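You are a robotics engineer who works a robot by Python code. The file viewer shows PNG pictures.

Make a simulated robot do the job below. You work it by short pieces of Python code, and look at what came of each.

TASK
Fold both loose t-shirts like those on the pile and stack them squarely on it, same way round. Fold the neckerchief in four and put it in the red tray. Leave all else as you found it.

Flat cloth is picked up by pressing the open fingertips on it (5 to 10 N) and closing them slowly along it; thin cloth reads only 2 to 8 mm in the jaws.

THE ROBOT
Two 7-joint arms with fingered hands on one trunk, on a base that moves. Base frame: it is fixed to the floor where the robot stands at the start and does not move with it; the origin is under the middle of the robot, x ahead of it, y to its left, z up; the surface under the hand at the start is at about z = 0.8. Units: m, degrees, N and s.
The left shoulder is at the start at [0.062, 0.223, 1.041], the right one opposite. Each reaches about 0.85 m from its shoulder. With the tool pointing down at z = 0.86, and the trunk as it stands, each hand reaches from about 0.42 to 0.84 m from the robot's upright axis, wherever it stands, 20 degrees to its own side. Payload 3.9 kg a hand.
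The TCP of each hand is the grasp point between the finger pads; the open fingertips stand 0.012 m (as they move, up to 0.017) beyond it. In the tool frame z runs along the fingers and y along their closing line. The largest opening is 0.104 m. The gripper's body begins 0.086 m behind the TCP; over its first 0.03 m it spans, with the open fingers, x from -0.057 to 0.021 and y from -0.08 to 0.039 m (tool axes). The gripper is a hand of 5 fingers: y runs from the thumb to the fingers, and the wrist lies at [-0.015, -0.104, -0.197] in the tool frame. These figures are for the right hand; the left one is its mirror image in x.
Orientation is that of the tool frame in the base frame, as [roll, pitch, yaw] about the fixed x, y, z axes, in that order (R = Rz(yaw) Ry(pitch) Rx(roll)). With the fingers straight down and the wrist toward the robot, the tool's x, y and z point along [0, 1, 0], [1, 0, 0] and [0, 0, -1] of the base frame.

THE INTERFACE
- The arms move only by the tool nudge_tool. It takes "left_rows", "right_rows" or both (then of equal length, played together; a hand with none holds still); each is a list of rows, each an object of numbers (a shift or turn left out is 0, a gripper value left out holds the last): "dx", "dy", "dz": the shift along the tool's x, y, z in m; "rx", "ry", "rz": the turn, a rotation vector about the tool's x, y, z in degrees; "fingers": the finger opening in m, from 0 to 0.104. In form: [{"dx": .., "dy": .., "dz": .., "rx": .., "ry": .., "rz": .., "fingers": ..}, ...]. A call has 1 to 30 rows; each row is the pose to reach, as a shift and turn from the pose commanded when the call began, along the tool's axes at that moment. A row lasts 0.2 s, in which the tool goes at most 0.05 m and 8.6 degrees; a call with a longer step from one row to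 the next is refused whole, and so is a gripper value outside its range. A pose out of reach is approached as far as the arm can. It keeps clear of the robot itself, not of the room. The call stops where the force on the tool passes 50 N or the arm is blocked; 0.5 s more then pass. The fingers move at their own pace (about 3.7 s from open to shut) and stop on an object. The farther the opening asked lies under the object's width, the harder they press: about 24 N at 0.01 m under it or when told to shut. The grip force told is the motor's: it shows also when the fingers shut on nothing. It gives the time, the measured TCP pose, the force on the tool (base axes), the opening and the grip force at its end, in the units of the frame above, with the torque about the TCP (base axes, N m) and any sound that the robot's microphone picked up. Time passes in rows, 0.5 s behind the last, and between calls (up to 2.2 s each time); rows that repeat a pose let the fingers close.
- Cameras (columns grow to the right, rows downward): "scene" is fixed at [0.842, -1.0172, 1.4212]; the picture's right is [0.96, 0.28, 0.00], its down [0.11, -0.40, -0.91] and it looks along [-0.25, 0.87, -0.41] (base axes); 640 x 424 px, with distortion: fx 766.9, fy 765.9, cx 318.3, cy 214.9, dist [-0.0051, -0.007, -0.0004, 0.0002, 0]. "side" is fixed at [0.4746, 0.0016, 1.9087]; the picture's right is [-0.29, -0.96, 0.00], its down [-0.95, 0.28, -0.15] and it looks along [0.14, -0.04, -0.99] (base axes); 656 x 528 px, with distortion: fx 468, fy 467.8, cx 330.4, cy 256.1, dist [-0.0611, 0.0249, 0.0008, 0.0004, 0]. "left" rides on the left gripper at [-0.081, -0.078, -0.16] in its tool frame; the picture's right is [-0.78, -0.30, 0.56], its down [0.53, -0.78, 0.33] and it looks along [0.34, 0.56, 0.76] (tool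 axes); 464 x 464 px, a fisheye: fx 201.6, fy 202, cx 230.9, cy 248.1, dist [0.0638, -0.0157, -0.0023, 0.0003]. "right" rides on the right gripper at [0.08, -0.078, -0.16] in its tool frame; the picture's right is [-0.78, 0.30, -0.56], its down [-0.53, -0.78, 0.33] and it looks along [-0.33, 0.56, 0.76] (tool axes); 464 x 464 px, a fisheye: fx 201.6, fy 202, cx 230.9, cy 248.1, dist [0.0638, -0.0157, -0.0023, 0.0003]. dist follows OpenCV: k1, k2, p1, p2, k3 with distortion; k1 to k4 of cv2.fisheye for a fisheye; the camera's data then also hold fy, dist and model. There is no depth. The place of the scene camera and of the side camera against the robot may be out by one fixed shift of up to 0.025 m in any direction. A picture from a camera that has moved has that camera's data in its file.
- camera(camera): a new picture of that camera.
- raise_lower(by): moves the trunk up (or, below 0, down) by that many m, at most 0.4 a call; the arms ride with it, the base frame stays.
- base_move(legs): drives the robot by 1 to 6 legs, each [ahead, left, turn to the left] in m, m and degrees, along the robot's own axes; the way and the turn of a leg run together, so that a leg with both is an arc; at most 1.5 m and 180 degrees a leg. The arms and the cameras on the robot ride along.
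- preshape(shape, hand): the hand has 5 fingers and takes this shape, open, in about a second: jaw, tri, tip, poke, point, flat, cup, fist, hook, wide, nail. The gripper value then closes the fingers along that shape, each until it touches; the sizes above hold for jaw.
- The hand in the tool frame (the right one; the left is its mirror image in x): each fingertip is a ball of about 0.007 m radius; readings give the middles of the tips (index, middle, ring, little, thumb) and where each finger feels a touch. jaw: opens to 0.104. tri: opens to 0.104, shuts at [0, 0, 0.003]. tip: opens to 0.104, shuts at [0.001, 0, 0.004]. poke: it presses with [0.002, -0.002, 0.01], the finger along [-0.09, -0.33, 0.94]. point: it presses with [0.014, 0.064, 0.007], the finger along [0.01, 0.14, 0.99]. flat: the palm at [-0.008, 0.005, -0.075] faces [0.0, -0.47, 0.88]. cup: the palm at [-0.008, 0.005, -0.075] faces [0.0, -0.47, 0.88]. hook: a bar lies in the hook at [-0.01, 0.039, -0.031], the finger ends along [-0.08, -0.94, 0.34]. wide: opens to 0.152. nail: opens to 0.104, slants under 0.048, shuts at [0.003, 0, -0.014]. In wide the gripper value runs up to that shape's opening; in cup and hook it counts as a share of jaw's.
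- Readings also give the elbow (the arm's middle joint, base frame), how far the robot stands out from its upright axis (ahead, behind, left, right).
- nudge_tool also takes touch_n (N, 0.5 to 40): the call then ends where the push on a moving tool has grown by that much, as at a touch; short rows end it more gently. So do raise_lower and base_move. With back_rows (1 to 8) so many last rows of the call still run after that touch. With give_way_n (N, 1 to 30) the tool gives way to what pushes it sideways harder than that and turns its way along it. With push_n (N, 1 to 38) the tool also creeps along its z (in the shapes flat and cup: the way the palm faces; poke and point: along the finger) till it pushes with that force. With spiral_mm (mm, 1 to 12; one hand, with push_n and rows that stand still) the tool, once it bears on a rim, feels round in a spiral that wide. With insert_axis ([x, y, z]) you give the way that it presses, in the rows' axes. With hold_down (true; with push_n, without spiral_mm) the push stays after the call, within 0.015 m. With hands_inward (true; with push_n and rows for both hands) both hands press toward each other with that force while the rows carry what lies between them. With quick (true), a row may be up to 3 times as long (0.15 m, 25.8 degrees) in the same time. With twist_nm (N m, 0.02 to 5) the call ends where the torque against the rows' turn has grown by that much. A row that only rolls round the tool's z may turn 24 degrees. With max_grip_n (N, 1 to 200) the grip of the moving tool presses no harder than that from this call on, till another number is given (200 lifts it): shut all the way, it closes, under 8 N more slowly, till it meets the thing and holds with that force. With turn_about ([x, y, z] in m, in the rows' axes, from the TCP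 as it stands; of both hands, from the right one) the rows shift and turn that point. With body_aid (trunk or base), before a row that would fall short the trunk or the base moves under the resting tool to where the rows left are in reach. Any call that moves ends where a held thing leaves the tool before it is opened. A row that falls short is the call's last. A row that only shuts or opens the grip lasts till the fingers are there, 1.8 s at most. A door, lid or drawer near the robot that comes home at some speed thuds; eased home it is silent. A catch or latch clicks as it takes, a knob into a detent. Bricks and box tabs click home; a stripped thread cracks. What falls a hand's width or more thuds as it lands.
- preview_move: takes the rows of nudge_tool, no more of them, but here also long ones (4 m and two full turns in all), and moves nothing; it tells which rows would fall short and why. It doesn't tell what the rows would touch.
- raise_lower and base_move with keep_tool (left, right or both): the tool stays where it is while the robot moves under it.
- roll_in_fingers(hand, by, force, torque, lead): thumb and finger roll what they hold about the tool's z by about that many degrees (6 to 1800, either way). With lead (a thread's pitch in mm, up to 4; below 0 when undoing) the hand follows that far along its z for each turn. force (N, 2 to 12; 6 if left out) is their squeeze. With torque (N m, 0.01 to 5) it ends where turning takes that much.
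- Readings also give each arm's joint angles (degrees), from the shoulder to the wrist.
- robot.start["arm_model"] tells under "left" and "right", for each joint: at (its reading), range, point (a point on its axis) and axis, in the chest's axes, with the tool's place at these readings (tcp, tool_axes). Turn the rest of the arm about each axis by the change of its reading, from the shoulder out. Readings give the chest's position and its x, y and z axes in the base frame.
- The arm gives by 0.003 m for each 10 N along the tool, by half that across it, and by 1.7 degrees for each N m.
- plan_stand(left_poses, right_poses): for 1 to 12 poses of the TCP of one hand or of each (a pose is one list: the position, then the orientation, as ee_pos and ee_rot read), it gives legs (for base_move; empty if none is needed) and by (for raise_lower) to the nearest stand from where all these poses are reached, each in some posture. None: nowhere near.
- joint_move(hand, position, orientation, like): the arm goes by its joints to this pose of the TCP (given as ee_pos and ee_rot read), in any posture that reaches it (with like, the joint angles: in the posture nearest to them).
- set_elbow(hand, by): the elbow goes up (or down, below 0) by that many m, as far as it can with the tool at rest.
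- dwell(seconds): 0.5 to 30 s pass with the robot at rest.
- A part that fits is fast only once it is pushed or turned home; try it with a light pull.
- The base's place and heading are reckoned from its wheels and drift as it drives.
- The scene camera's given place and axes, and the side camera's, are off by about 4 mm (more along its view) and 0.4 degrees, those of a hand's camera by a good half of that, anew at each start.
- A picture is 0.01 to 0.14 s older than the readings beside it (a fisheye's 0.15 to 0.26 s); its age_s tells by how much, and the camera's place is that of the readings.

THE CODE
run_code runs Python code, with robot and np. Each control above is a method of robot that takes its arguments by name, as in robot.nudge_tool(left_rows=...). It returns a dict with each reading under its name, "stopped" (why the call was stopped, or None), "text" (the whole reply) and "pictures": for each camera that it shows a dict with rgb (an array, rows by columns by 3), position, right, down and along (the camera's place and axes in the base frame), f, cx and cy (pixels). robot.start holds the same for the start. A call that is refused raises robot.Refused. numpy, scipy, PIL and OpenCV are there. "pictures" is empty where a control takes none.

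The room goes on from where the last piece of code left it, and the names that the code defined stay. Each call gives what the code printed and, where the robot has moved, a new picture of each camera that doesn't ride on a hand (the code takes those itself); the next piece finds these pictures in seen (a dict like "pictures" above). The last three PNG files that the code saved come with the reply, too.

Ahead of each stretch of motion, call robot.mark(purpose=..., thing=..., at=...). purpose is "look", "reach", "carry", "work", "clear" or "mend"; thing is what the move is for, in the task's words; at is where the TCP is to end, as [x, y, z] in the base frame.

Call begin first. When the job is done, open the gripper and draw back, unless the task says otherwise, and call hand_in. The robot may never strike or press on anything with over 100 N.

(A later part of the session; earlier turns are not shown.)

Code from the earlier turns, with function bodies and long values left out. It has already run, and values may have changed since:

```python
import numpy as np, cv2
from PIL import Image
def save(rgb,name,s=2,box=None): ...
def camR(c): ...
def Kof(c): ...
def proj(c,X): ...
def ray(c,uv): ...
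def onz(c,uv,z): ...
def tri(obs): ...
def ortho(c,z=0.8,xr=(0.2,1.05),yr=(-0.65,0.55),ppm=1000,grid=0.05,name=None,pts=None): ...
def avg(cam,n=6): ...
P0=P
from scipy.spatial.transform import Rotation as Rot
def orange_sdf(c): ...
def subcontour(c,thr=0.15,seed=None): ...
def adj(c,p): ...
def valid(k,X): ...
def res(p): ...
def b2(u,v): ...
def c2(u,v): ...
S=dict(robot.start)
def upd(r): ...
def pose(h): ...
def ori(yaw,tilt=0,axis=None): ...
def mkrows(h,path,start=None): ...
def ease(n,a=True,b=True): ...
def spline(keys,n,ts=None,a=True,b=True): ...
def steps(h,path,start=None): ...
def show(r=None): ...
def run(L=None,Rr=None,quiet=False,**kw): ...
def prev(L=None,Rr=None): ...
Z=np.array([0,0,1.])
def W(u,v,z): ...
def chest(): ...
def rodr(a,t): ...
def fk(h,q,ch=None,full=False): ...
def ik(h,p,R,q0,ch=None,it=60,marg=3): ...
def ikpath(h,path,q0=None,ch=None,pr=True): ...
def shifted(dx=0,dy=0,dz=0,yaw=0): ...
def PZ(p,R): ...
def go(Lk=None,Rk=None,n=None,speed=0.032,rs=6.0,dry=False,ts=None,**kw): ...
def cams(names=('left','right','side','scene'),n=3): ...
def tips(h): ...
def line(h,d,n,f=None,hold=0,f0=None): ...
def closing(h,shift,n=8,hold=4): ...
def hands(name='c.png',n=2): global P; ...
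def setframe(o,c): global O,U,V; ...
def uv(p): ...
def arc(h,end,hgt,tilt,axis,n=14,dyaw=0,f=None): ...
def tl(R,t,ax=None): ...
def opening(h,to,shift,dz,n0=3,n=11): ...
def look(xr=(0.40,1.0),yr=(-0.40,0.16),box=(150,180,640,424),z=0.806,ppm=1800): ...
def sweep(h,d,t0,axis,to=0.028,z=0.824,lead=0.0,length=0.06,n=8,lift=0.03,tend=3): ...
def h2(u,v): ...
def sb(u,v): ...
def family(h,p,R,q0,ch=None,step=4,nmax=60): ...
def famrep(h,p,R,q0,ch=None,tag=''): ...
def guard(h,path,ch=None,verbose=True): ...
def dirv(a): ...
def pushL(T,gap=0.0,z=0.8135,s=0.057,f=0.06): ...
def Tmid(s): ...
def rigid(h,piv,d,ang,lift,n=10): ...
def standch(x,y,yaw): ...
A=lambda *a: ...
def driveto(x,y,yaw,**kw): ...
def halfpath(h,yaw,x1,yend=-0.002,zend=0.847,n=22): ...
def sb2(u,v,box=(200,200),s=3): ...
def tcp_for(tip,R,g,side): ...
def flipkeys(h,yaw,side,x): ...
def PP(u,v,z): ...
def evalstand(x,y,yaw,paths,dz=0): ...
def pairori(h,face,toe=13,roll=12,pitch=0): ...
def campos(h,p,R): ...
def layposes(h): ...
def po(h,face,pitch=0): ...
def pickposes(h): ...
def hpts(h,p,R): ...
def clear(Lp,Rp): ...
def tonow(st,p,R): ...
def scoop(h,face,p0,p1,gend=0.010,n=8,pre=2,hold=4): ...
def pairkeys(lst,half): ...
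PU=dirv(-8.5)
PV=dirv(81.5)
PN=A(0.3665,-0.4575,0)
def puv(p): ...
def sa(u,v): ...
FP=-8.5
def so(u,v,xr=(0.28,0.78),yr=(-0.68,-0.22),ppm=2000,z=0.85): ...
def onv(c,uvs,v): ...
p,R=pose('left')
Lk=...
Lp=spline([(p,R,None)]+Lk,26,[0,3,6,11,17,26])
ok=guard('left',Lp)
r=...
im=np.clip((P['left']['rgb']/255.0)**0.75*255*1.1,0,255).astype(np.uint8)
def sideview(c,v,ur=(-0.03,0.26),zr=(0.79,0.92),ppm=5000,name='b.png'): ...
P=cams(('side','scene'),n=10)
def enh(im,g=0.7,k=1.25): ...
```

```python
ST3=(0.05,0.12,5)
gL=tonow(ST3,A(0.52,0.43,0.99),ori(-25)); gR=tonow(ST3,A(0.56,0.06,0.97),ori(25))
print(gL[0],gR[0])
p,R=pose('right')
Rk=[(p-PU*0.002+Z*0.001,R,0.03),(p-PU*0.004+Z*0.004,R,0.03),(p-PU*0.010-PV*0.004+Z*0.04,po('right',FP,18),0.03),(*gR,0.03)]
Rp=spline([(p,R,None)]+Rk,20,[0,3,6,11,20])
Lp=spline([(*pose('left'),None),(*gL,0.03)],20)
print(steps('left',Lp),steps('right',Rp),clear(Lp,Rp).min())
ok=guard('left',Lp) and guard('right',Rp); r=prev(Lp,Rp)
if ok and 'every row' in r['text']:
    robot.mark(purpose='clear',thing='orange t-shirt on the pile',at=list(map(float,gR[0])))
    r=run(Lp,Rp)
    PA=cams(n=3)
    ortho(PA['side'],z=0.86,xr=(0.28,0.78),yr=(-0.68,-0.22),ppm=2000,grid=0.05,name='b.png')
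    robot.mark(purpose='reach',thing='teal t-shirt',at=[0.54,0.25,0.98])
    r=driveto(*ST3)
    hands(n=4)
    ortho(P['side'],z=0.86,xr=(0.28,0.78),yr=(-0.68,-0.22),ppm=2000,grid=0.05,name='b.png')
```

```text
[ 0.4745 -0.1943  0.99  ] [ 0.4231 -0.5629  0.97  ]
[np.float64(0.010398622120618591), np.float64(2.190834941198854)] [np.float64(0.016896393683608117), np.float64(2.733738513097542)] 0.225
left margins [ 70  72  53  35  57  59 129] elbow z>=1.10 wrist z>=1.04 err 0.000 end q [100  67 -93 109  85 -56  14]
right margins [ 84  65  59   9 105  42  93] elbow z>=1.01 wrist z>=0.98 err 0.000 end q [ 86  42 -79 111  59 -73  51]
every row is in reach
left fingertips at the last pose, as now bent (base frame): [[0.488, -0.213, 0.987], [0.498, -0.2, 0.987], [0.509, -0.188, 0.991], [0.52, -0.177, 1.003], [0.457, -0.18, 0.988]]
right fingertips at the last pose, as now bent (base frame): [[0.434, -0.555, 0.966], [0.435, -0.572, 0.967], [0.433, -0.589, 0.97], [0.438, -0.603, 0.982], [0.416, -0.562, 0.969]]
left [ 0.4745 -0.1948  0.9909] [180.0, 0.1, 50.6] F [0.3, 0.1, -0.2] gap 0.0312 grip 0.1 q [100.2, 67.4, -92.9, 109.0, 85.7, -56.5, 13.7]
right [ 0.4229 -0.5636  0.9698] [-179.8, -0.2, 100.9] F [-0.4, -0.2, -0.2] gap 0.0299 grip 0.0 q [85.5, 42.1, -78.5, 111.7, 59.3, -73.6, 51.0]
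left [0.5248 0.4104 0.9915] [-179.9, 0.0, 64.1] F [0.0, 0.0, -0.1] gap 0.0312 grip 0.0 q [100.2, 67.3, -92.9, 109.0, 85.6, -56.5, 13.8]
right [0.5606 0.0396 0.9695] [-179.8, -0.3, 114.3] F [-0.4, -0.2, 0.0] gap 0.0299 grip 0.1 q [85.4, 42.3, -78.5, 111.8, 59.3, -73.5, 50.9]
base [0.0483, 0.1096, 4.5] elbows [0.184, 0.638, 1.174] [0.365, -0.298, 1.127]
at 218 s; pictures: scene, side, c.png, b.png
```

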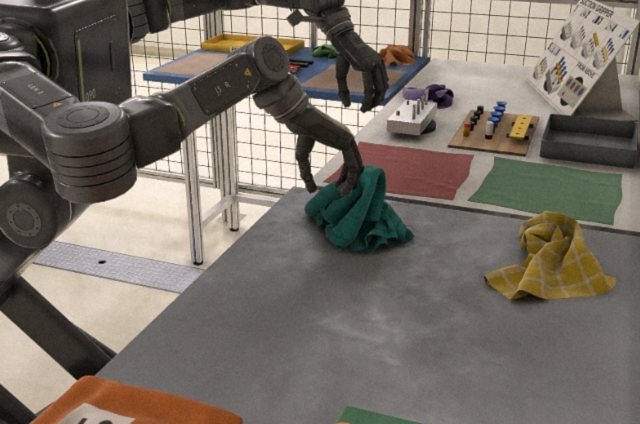

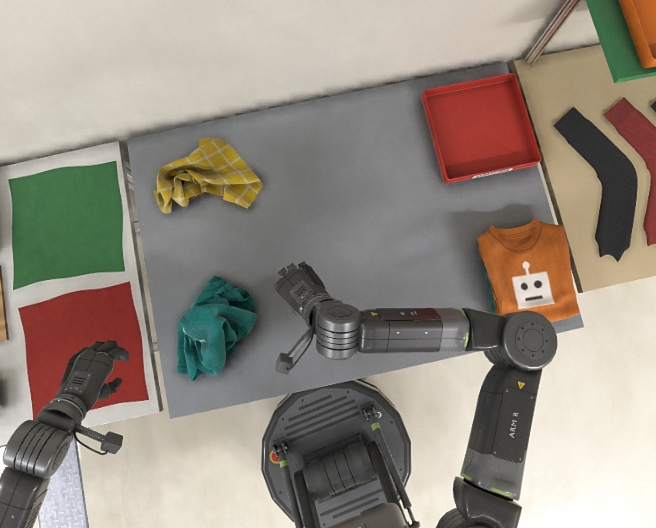

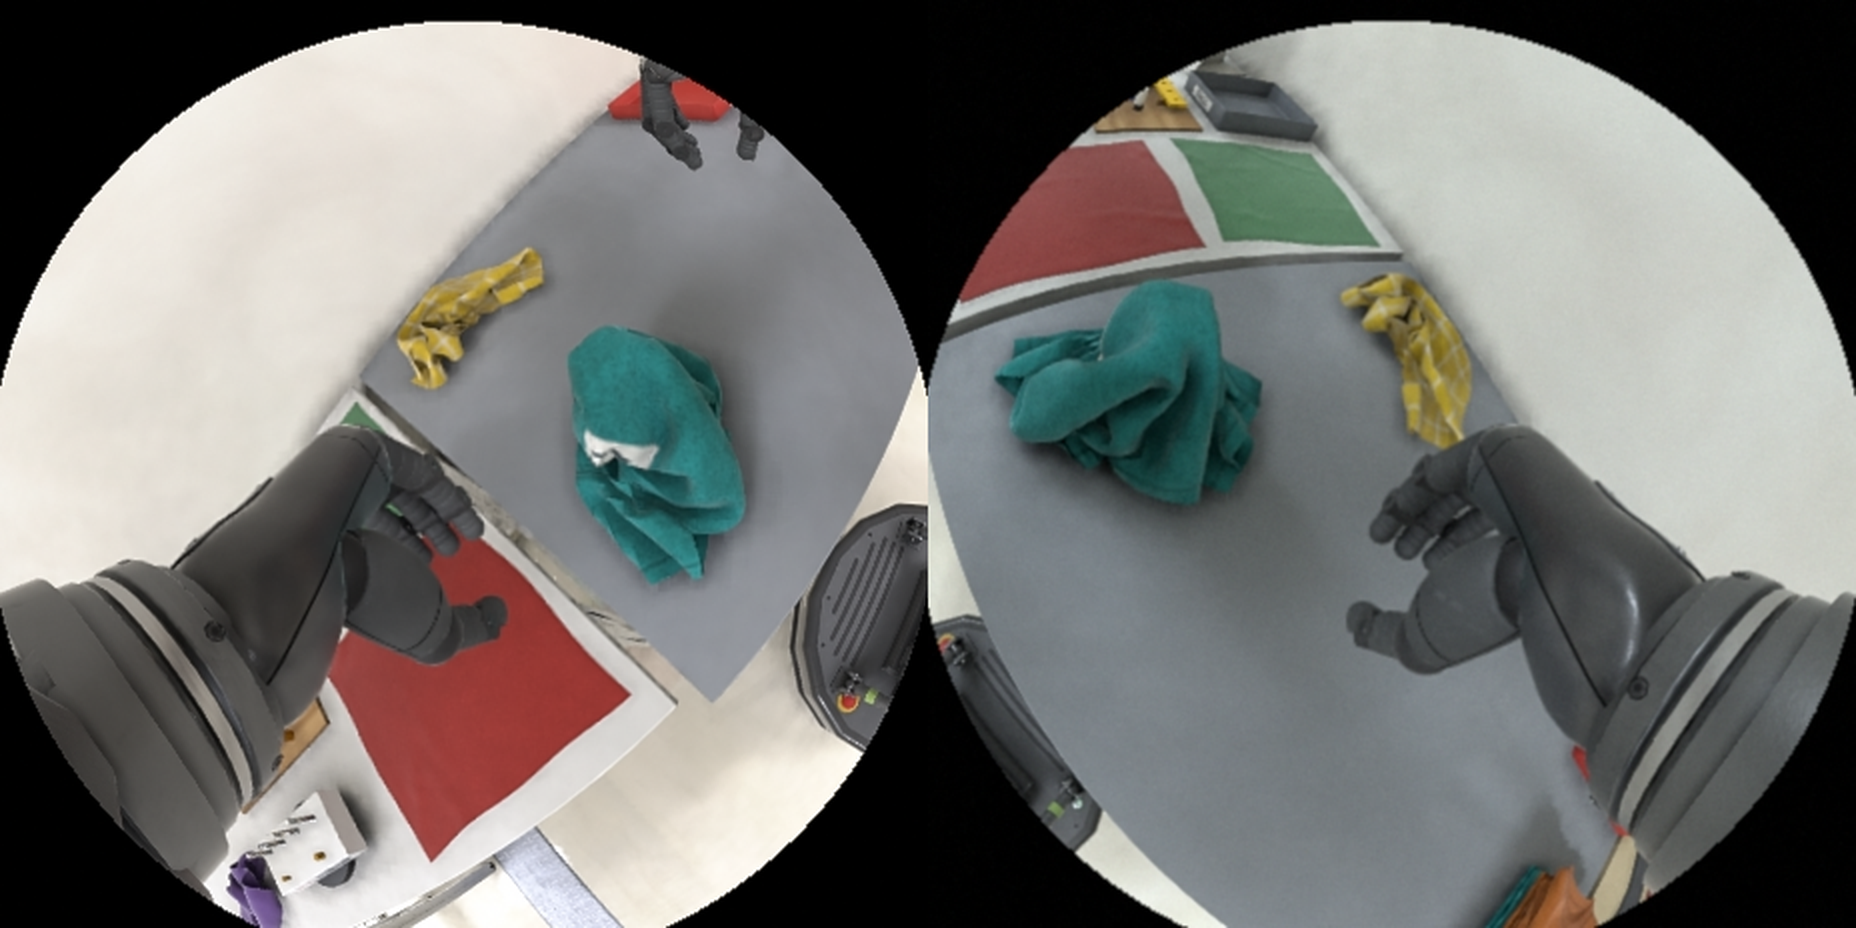

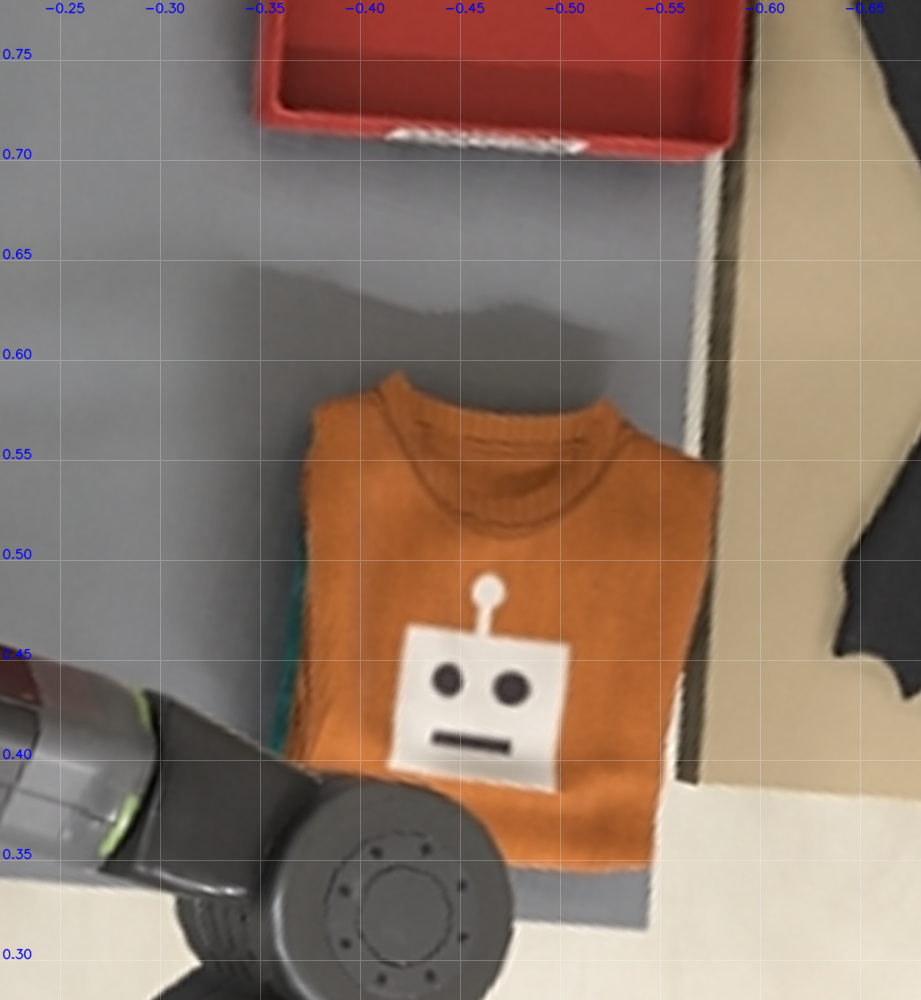

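```python
P=cams(n=10)
save(enh(P['left']['rgb']),'a.png',9,(272,152,385,302))
save(enh(P['right']['rgb'],0.6,1.4),'b.png',10,(25,130,178,262))
```

```text
at 218 s; pictures: a.png, b.png
```

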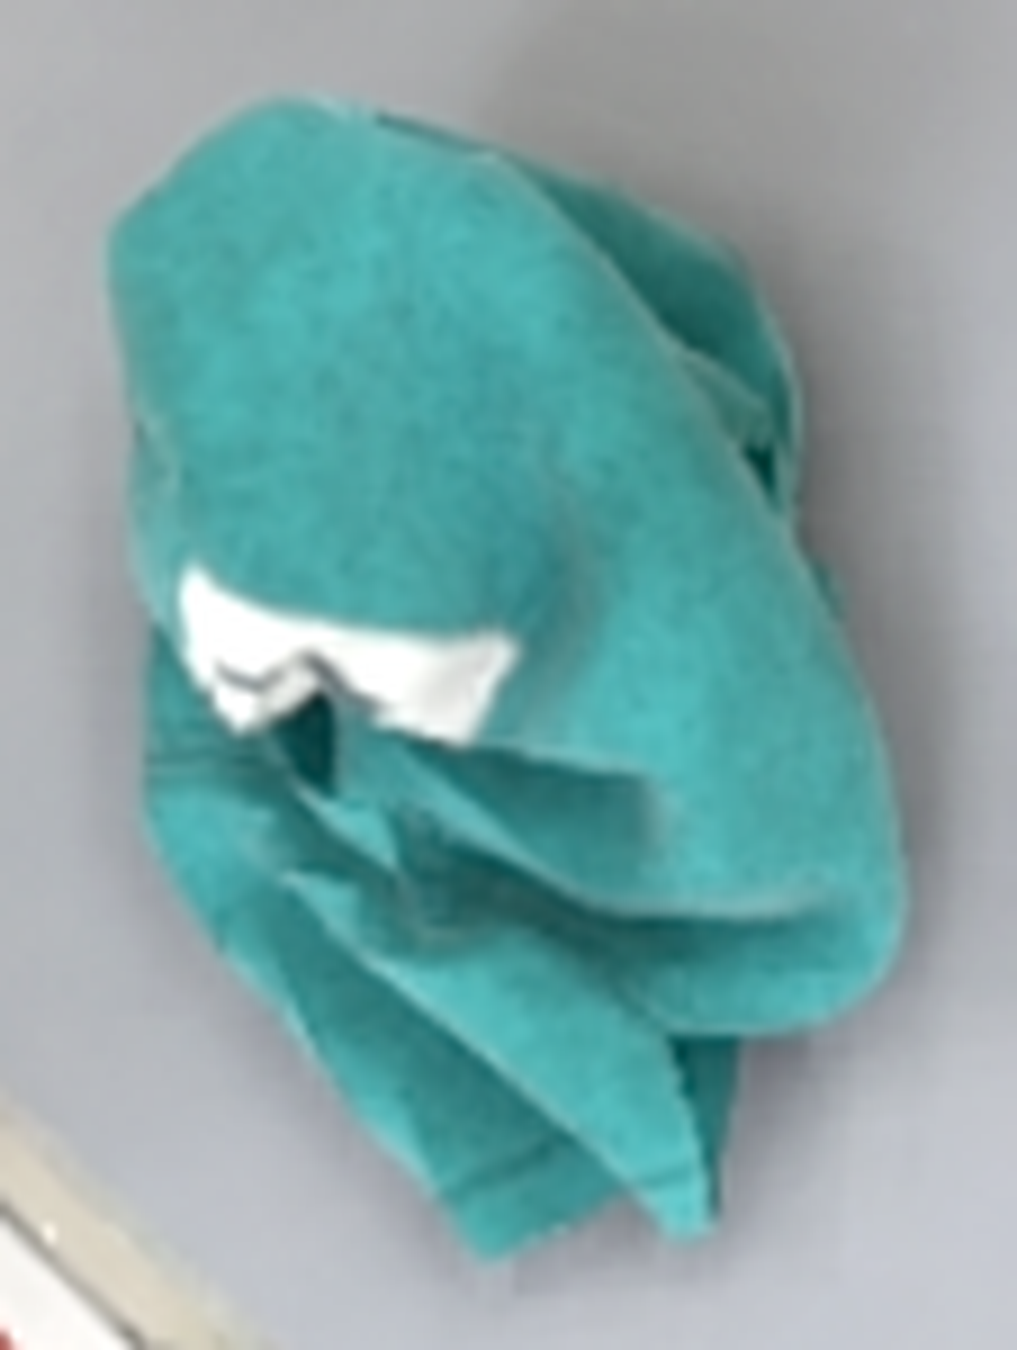

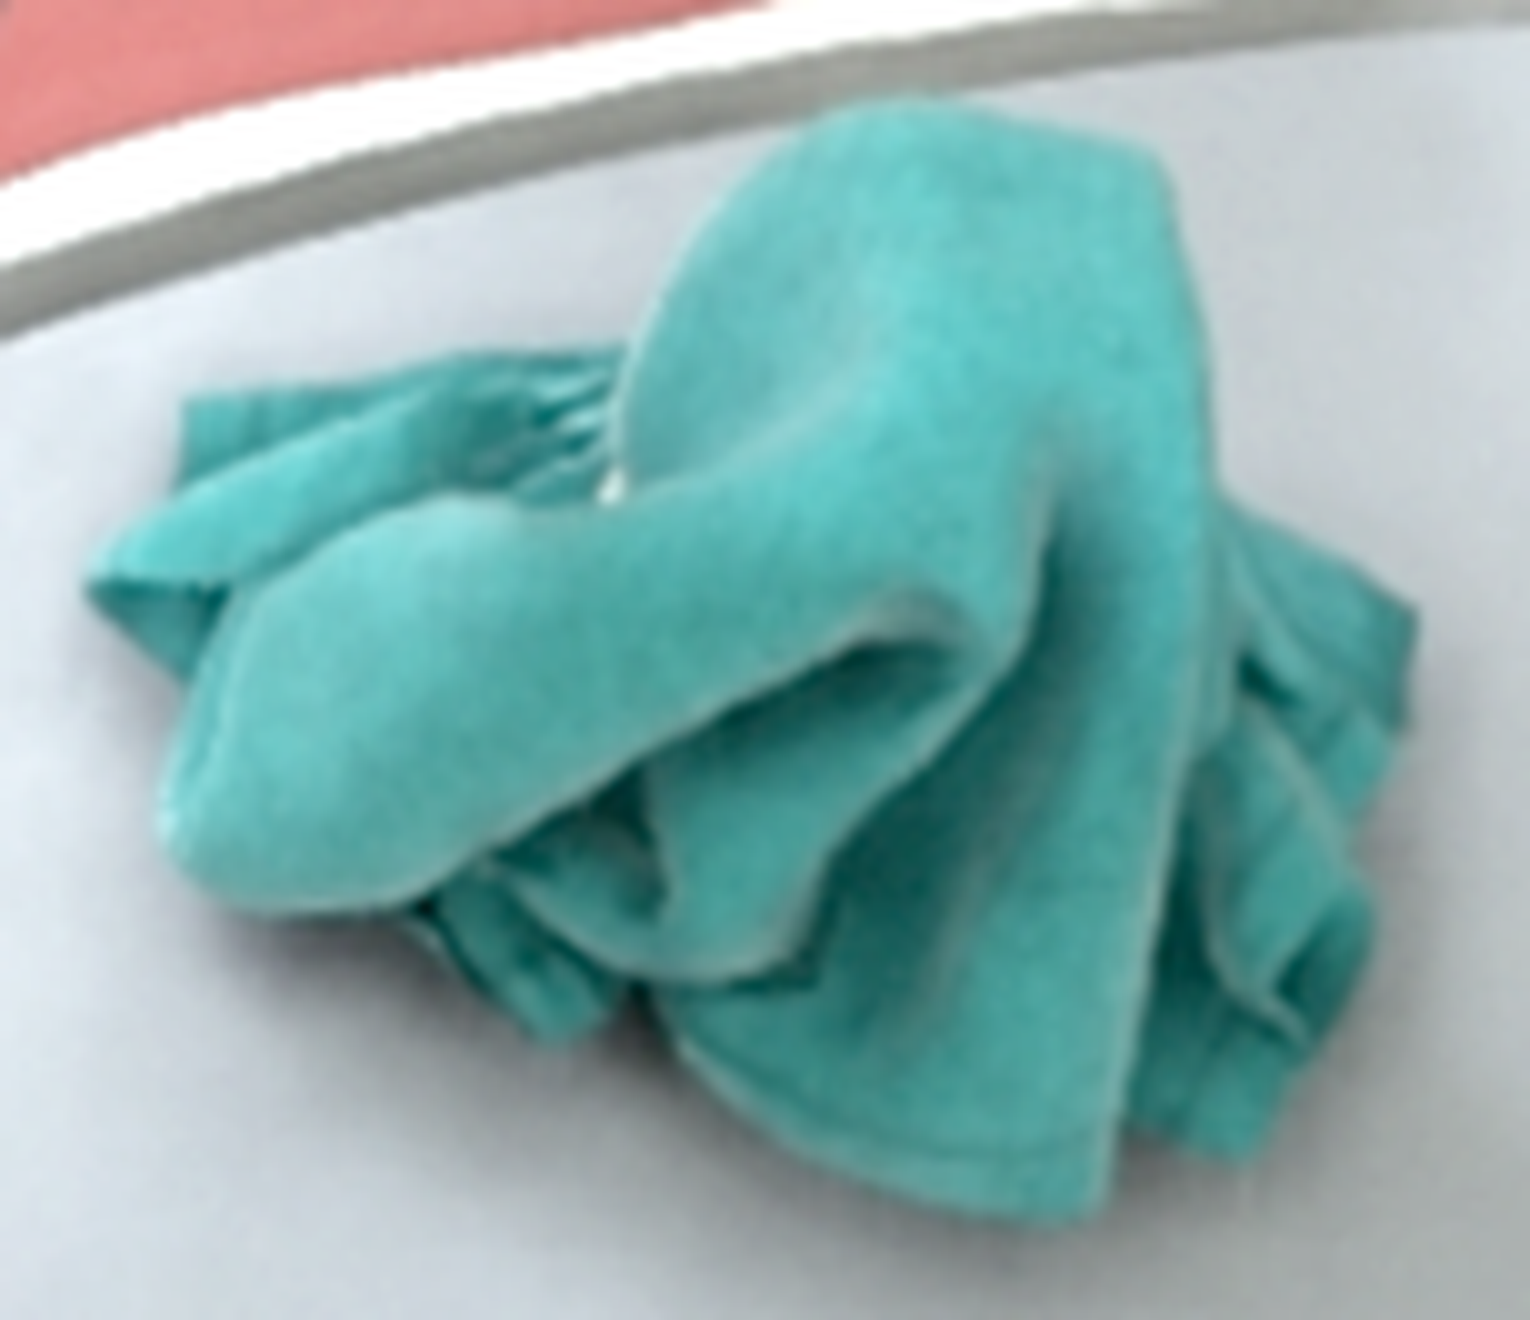

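```python
ortho(P0['side'],z=0.805,xr=(0.35,1.02),yr=(-0.42,0.40),ppm=1500,grid=0.05,name='c.png')
def la(u,v): return ((u+0.5)/9-0.5+272,(v+0.5)/9-0.5+152)
def ra(u,v): return ((u+0.5)/10-0.5+25,(v+0.5)/10-0.5+130)
def sda(u,v): return ((u+0.5)/9-0.5+160,(v+0.5)/9-0.5+265)
def sca(u,v): return ((u+0.5)/10-0.5+295,(v+0.5)/10-0.5+155)
def T(name,**k):
    f={'l':('left',la),'r':('right',ra),'sd':('side',sda),'sc':('scene',sca)}
    X,e=tri([(P[f[a][0]],f[a][1](*q)) for a,q in k.items()]); print(name,np.round(X,3),e); return X
T('cuffA',l=(490,1258),r=(185,400),sd=(158,972))
T('cuffB',l=(690,1240),r=(85,585),sd=(288,1045))
T('seam',l=(148,770),sd=(195,490))
T('fartip',r=(1420,612),sd=(492,95),sc=(1192,812))
T('hemmid',r=(1095,1220),sd=(872,450),sc=(490,925))
T('small',r=(545,1045),sd=(690,765),sc=(232,712))
T('tube',r=(1235,1162),sd=(868,345),sc=(620,960))
T('print',l=(515,640),r=(612,490),sd=(405,685))
```

```text
cuffA [0.484 0.361 0.816] [array([1.2, 1.5]), array([-1. , -1.1]), array([ 0.8, -2.2])]
cuffB [0.457 0.337 0.808] [array([1.6, 1.3]), array([-0.7, -0.8]), array([ 0.3, -1.9])]
seam [0.593 0.319 0.834] [array([-0., -0.]), array([-0.,  0.])]
fartip [0.672 0.22  0.819] [array([-1.3, -2.3]), array([ 1.7, -0.9]), array([-0.4,  0.6])]
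hemmid [0.557 0.15  0.815] [array([-1. , -3.8]), array([ 1.5, -1.3]), array([-2.3,  0.7])]
small [0.494 0.217 0.818] [array([-1.5, -2.2]), array([ 1. , -1.3]), array([-1. ,  0.5])]
tube [0.583 0.145 0.814] [array([-0.6, -2.9]), array([ 1.2, -0.9]), array([-1.7,  0.6])]
print [0.533 0.272 0.861] [array([-0.1, -0.1]), array([-2.1, -0. ]), array([ 0.3, -1.3])]
at 218 s; pictures: c.png
```

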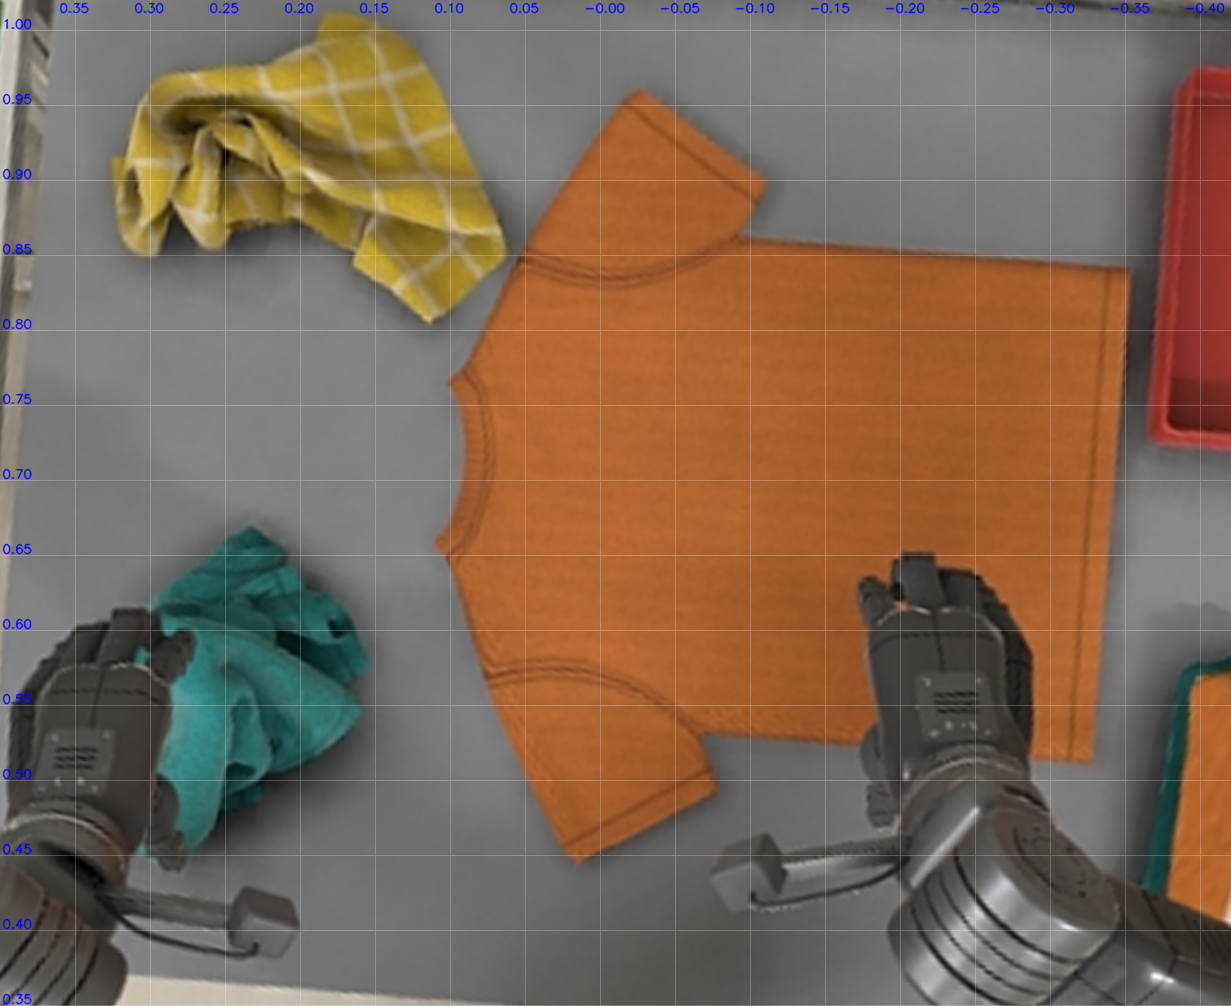

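```python
def pitched(yaw,pitch,roll=0):
    R=ori(yaw)
    if roll: R=Rot.from_rotvec(np.radians(roll)*dirv(yaw))*R
    return Rot.from_rotvec(np.radians(-pitch)*dirv(yaw+90))*R
g0=A(0.525,0.338,0.818)
def liftposes(st):
    hd=st[2]; f=lambda a,l,z: A(st[0],st[1],0)+dirv(hd)*a+dirv(hd+90)*l+Z*z
    return [(g0+Z*0.1,pitched(62,-5)),(g0,pitched(62,-8)),(g0+A(0.01,-0.03,0.15),pitched(50,5)),(f(0.56,0.06,1.15),pitched(hd+10,25)),(f(0.58,0.02,1.38),pitched(hd-15,55))]
for st in [(0.048,0.11,4.5),(0.05,0.08,15),(0.07,0.05,20),(0.08,0.0,25),(0.1,-0.02,30)]:
    print(st,evalstand(*st,{'left':liftposes(st)}))
st=(0.07,0.05,20); b=S['robot x, y, heading']; _=ikpath('left',liftposes(st),ch=standch(*st))
```

```text
(0.048, 0.11, 4.5) {'left': (array([ 48,  48,  45,  35, 100,  11,  46]), np.float64(0.0), np.float64(1.1))}
(0.05, 0.08, 15) {'left': (array([ 46,  46,  47,  38, 102,  16,  54]), np.float64(0.0), np.float64(1.1))}
(0.07, 0.05, 20) {'left': (array([ 46,  46,  47,  38, 103,  18,  58]), np.float64(0.0), np.float64(1.1))}
(0.08, 0.0, 25) {'left': (array([ 46,  47,  46,  38, 104,  22,  65]), np.float64(0.0), np.float64(1.11))}
(0.1, -0.02, 30) {'left': (array([ 46,  46,  46,  38, 105,  24,  68]), np.float64(0.0), np.float64(1.11))}
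left [0.525 0.338 0.918] [ 94  26 -98  97  61 -96 113] err 0.000 0 elb [0.27 0.49 1.16]
left [0.525 0.338 0.818] [  84   25 -100   91   54  -87  114] err 0.000 0 elb [0.27 0.48 1.1 ]
left [0.535 0.308 0.968] [100  23 -99 103  56 -97 110] err 0.000 0 elb [0.28 0.47 1.19]
left [0.576 0.298 1.15 ] [115  25 -92 106  49 -91  89] err 0.000 0 elb [0.25 0.48 1.27]
left [0.608 0.267 1.38 ] [124  30 -83  99  38 -61  72] err 0.000 0 elb [0.21 0.49 1.31]
at 218 s; pictures: none, as the robot has not moved
```

```python
for z in (0.81,0.82,0.83):
    print(z,'L',np.round(onz(P['left'],[la(*q) for q in [(490,1258),(400,1150),(290,1020),(200,905),(148,790)]],z)[:,:2],3).tolist())
    print(z,'S',np.round(onz(P['side'],[sda(*q) for q in [(158,972),(157,800),(157,620),(170,530),(195,490)]],z)[:,:2],3).tolist())
T('ridge',l=(430,950),r=(450,400),sd=(255,800))
T('ridge0',l=(285,875),r=(560,405),sd=(222,640))
ortho(P['left'],z=0.82,xr=(0.42,0.70),yr=(0.15,0.42),ppm=3500,grid=0.02,name='a.png')
ortho(P['side'],z=0.82,xr=(0.42,0.70),yr=(0.15,0.42),ppm=3500,grid=0.02,name='b.png')
```

```text
0.81 L [[0.489, 0.36], [0.515, 0.353], [0.548, 0.344], [0.578, 0.334], [0.604, 0.319]]
0.81 S [[0.48, 0.366], [0.522, 0.355], [0.566, 0.344], [0.588, 0.335], [0.596, 0.326]]
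0.82 L [[0.487, 0.36], [0.512, 0.353], [0.544, 0.345], [0.574, 0.335], [0.598, 0.321]]
0.82 S [[0.48, 0.363], [0.522, 0.352], [0.566, 0.341], [0.587, 0.332], [0.595, 0.323]]
0.83 L [[0.485, 0.361], [0.509, 0.354], [0.541, 0.345], [0.569, 0.336], [0.593, 0.322]]
0.83 S [[0.48, 0.359], [0.521, 0.349], [0.565, 0.338], [0.586, 0.329], [0.594, 0.32]]
ridge [0.521 0.321 0.836] [array([1.5, 0.5]), array([-2.9, -0.6]), array([ 0.1, -3.1])]
ridge0 [0.554 0.323 0.823] [array([2.9, 2.4]), array([ 3.6, -3.4]), array([1.3, 0.5])]
at 218 s; pictures: a.png, b.png
```

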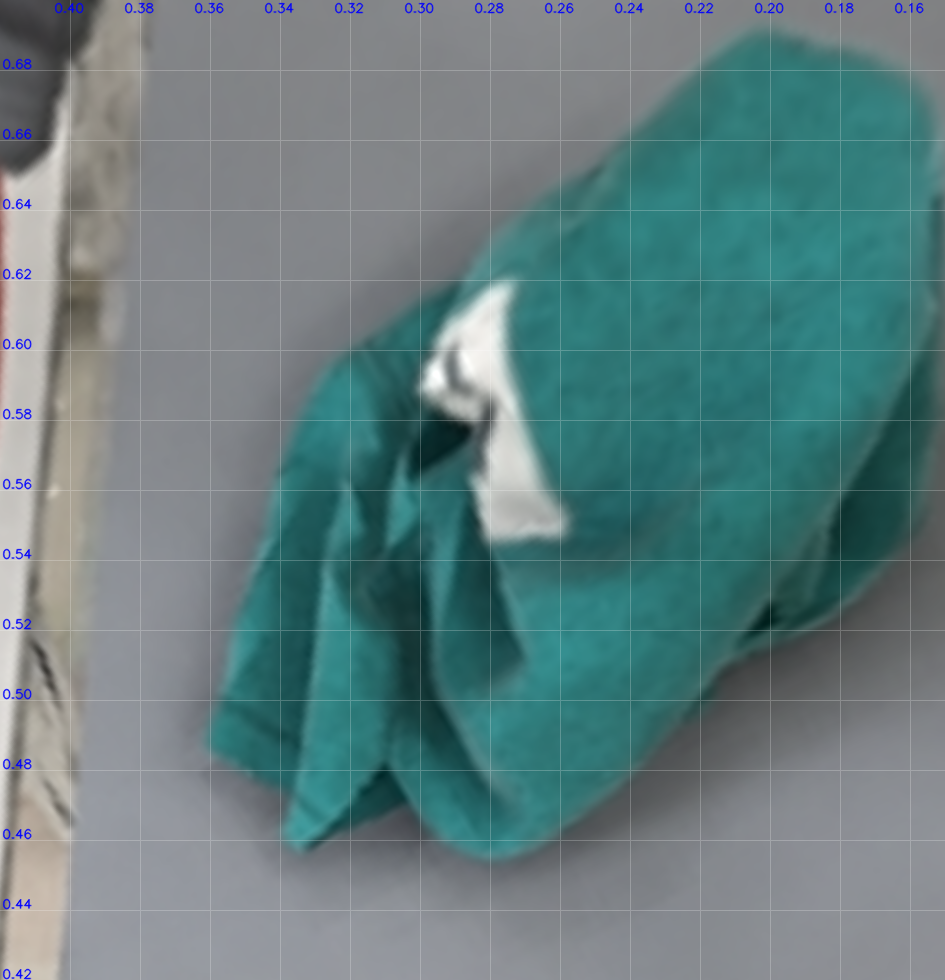

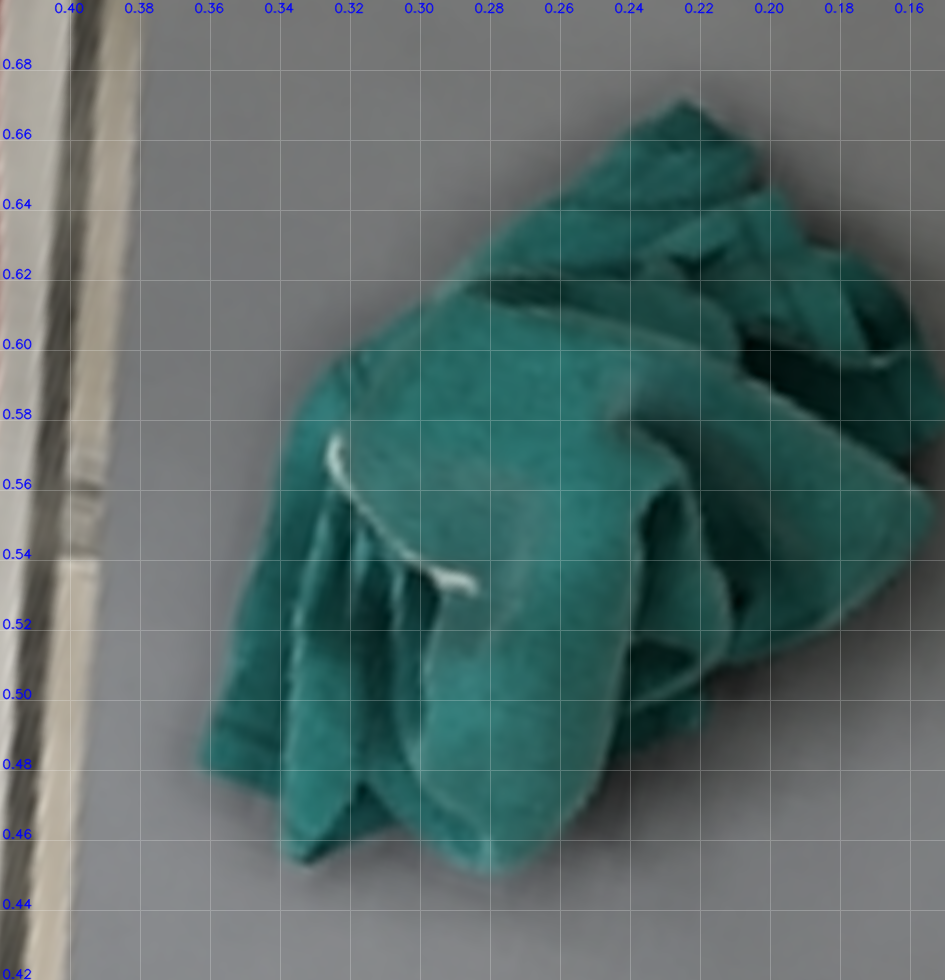

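```python
g=0.028; Rg=pitched(68,-8)
TH=A(0.537,0.323,0.812)
pg=tcp_for(TH,Rg,g,-1); print(pg)
Lk=[(pg+A(0.006,0.034,0.085),pitched(52,-4),g),(pg+A(0.005,0.016,0.026),Rg,g),(pg+A(0,0,0.004),Rg,g)]
Lp=spline([(*pose('left'),None)]+Lk,22,[0,12,17,21])
print(steps('left',Lp))
ok=guard('left',Lp); r=prev(Lp)
if ok and 'every row' in r['text']:
    robot.mark(purpose='reach',thing='teal t-shirt (top edge of a sleeve)',at=list(map(float,pg)))
    r=run(Lp)
    r=run(line('left',[0,0,0],1,hold=3),push_n=7)
    print(tips('left')); hands(); save(P['side']['rgb'],'a.png',6,(130,250,290,400))
```

```text
[0.5452 0.3433 0.813 ]
[np.float64(0.016079809995120636), np.float64(7.570779532068515)]
left margins [70 56 48 32 80 21 44] elbow z>=1.10 wrist z>=1.03 err 0.000 end q [ 83  33 -99  93  57 -93 128]
every row is in reach
left fingertips at the last pose, as now bent (base frame): [[0.559, 0.362, 0.81], [0.543, 0.368, 0.81], [0.529, 0.375, 0.814], [0.515, 0.384, 0.825], [0.537, 0.323, 0.817]]
left [0.5455 0.344  0.8165] [-172.1, 0.1, 158.0] F [0.1, 0.2, 0.1] gap 0.0294 grip 0.0 q [82.4, 33.4, -98.3, 93.9, 56.6, -94.3, 128.1]
right [0.5608 0.0407 0.9695] [-179.8, -0.2, 114.4] F [0.1, -0.2, -0.1] gap 0.0299 grip 0.0 q [85.5, 42.3, -78.5, 111.9, 59.3, -73.7, 51.0]
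left [0.5459 0.3446 0.8142] [-172.5, 0.3, 158.1] F [-1.5, 1.5, 7.7] gap 0.0291 grip 0.1 q [82.0, 33.2, -98.4, 93.6, 56.0, -94.1, 128.3]
right [0.5604 0.0406 0.9695] [-179.8, -0.3, 114.4] F [0.1, -0.1, 0.1] gap 0.0299 grip 0.0 q [85.5, 42.2, -78.5, 111.8, 59.3, -73.6, 50.9]
  > left_touch: [[-0.0101, 0.0206, 0.0124], [0.0075, 0.02, 0.0126], -, -, -]
[[0.558  0.3595 0.8081]
 [0.5433 0.3679 0.8077]
 [0.5288 0.3739 0.8112]
 [0.5152 0.3835 0.8227]
 [0.5377 0.3237 0.8136]]
at 224 s; pictures: scene, side, c.png, a.png
```

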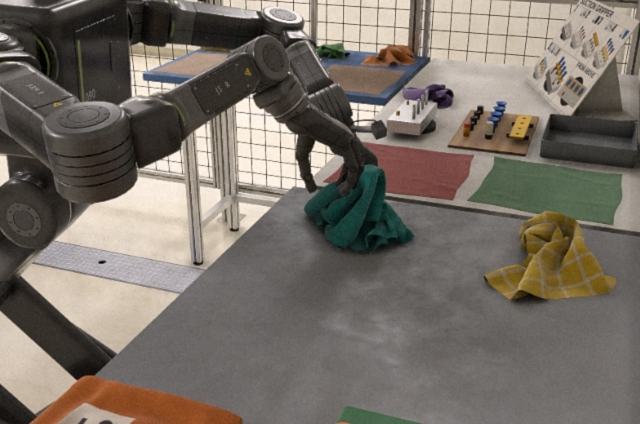

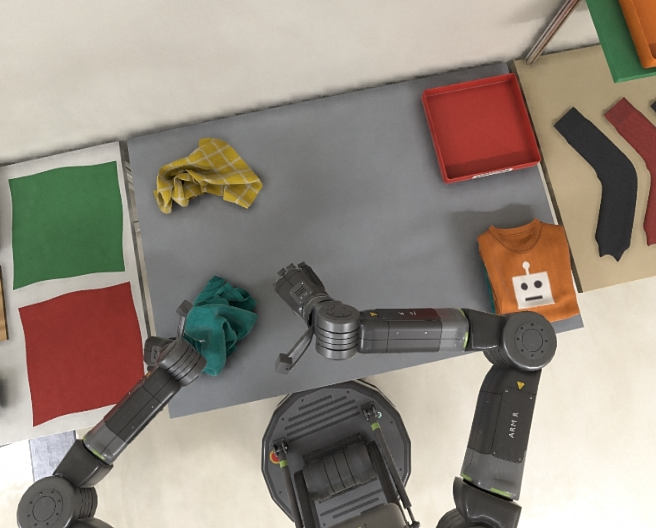

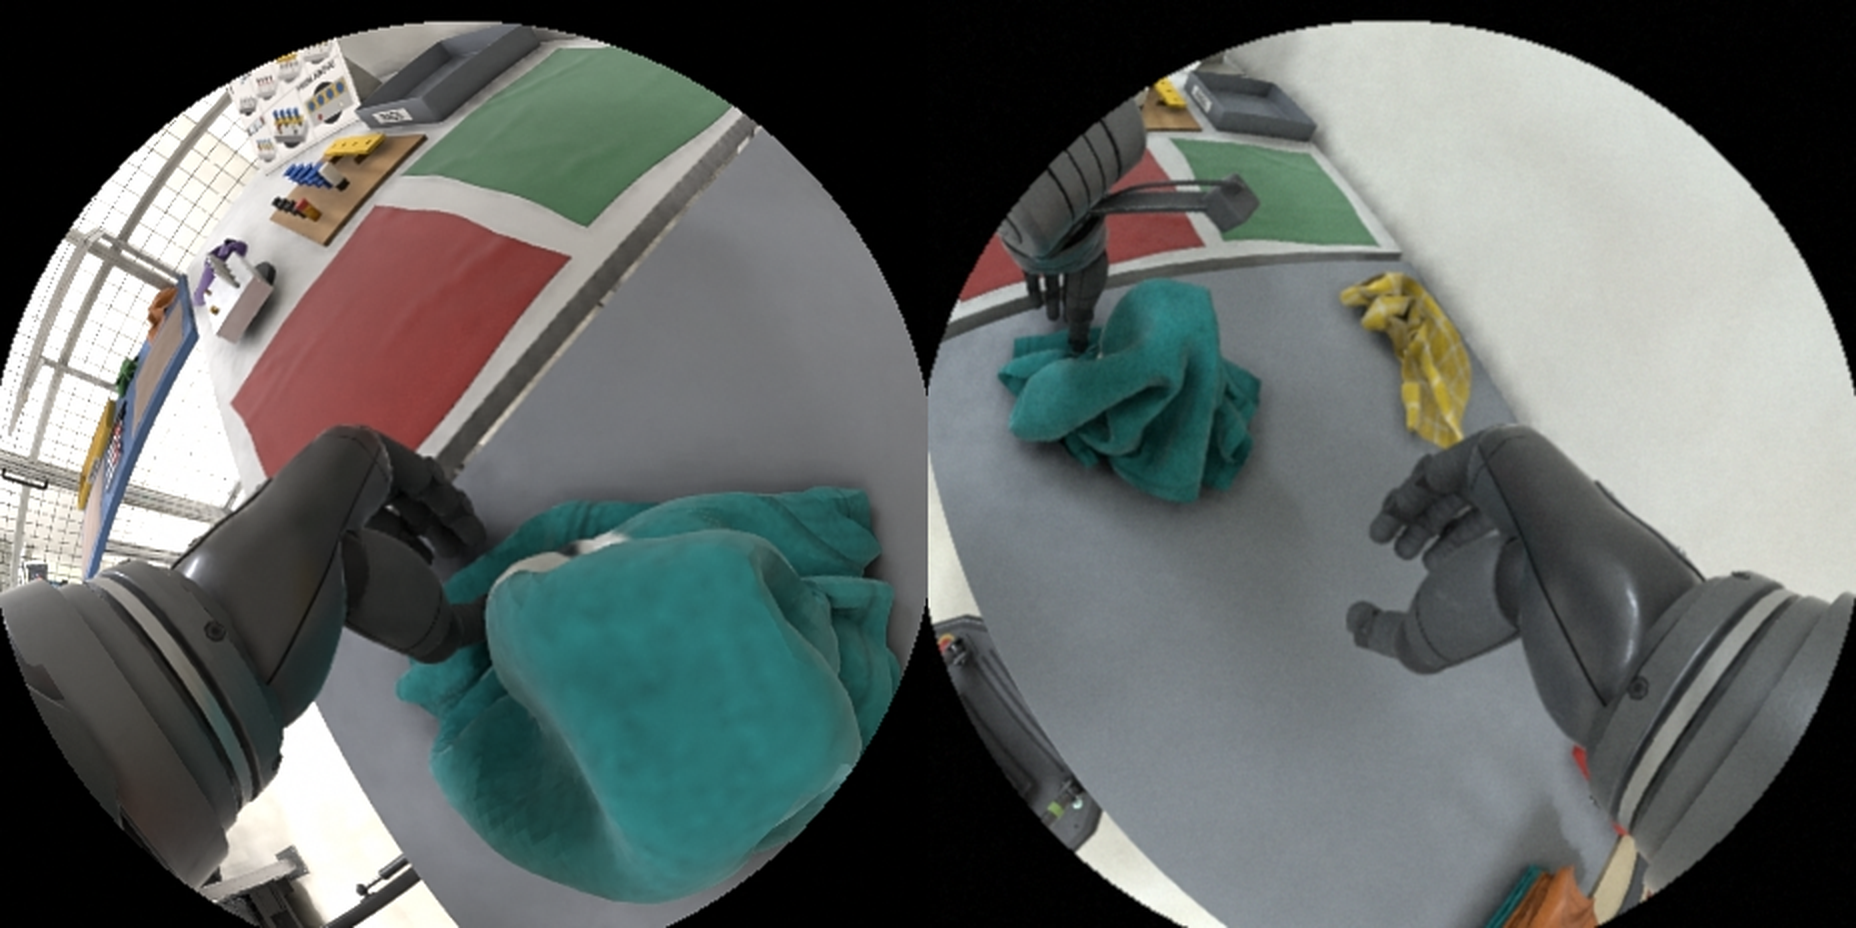

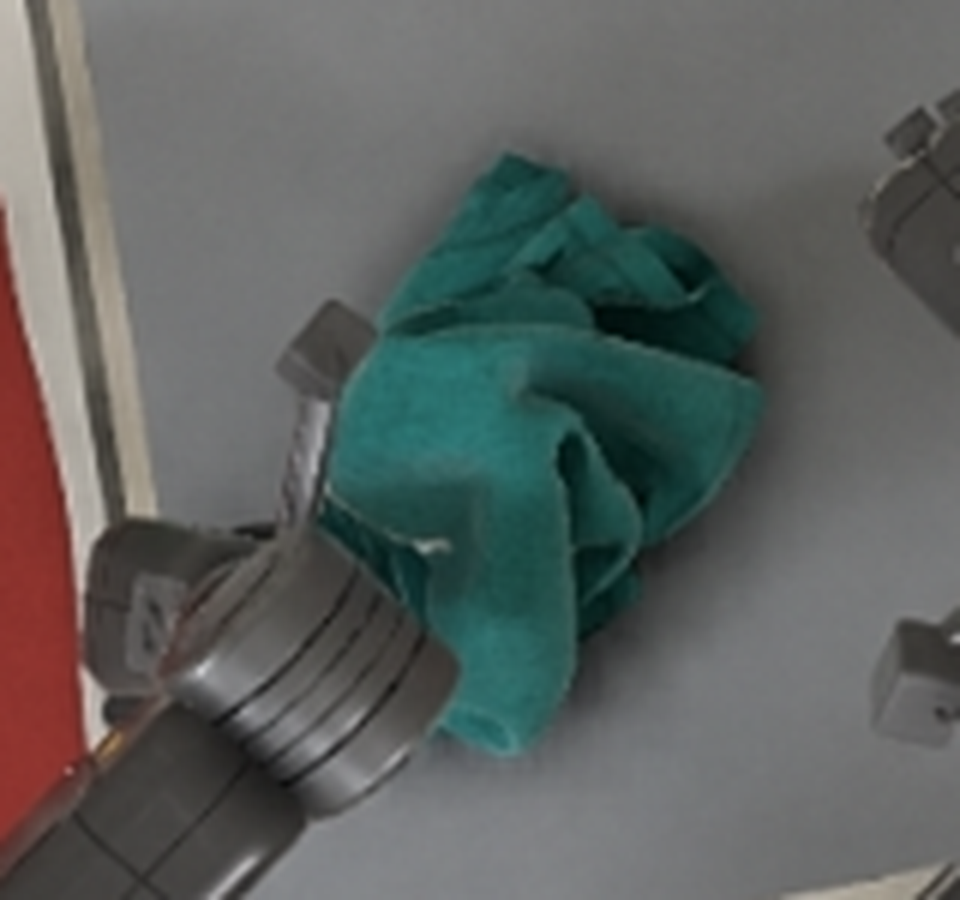

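```python
Lp=scoop('left',68,0,-2,n=7,pre=0,hold=4)
robot.mark(purpose='work',thing='teal t-shirt (pinch the sleeve edge)',at=list(map(float,Lp[-1][0])))
r=run(Lp,push_n=7,max_grip_n=12)
p,R=pose('left')
Lk=[(p+A(0.003,0.004,0.05),pitched(66,-3),None),(p+A(0.015,-0.005,0.15),pitched(50,5),None)]
Lp=spline([(p,R,None)]+Lk,10,b=False)
ok=guard('left',Lp); r=prev(Lp)
if ok and 'every row' in r['text']:
    robot.mark(purpose='work',thing='teal t-shirt (lift it to shake it out)',at=[0.60,0.2,1.36])
    r=run(Lp,max_grip_n=12)
    hands(); save(P['scene']['rgb'],'b.png',4,(230,40,470,290))
```

```text
left [0.5405 0.3293 0.8125] [-173.9, 0.4, 158.1] F [0.7, 1.4, 7.4] gap 0.0062 grip 12.1 q [81.5, 31.1, -98.7, 94.5, 55.0, -96.3, 131.1]
right [0.5606 0.0403 0.9696] [-179.8, -0.3, 114.4] F [-0.1, -0.2, 0.4] gap 0.0299 grip 0.0 q [85.5, 42.2, -78.5, 111.8, 59.3, -73.6, 50.9]
  > left_touch: [[-0.0096, 0.0095, 0.0115], -, -, -, -]
left margins [ 70  54  46  39 106  13  41] elbow z>=1.10 wrist z>=1.03 err 0.000 end q [ 100   32 -100  105   57 -102  117]
every row is in reach
left fingertips at the last pose, as now bent (base frame): [[0.566, 0.327, 0.955], [0.552, 0.337, 0.956], [0.538, 0.345, 0.959], [0.526, 0.356, 0.971], [0.553, 0.32, 0.957]]
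left [0.5547 0.3234 0.9589] [175.0, -0.5, 139.8] F [0.3, 0.1, -0.6] gap 0.0042 grip 12.1 q [97.7, 32.3, -97.4, 105.8, 55.3, -104.5, 115.5]
right [0.5607 0.0406 0.9696] [-179.8, -0.3, 114.4] F [-0.4, 0.0, 0.1] gap 0.0299 grip 0.2 q [85.5, 42.3, -78.5, 111.9, 59.3, -73.7, 51.0]
at 230 s; pictures: scene, side, c.png, b.png
```

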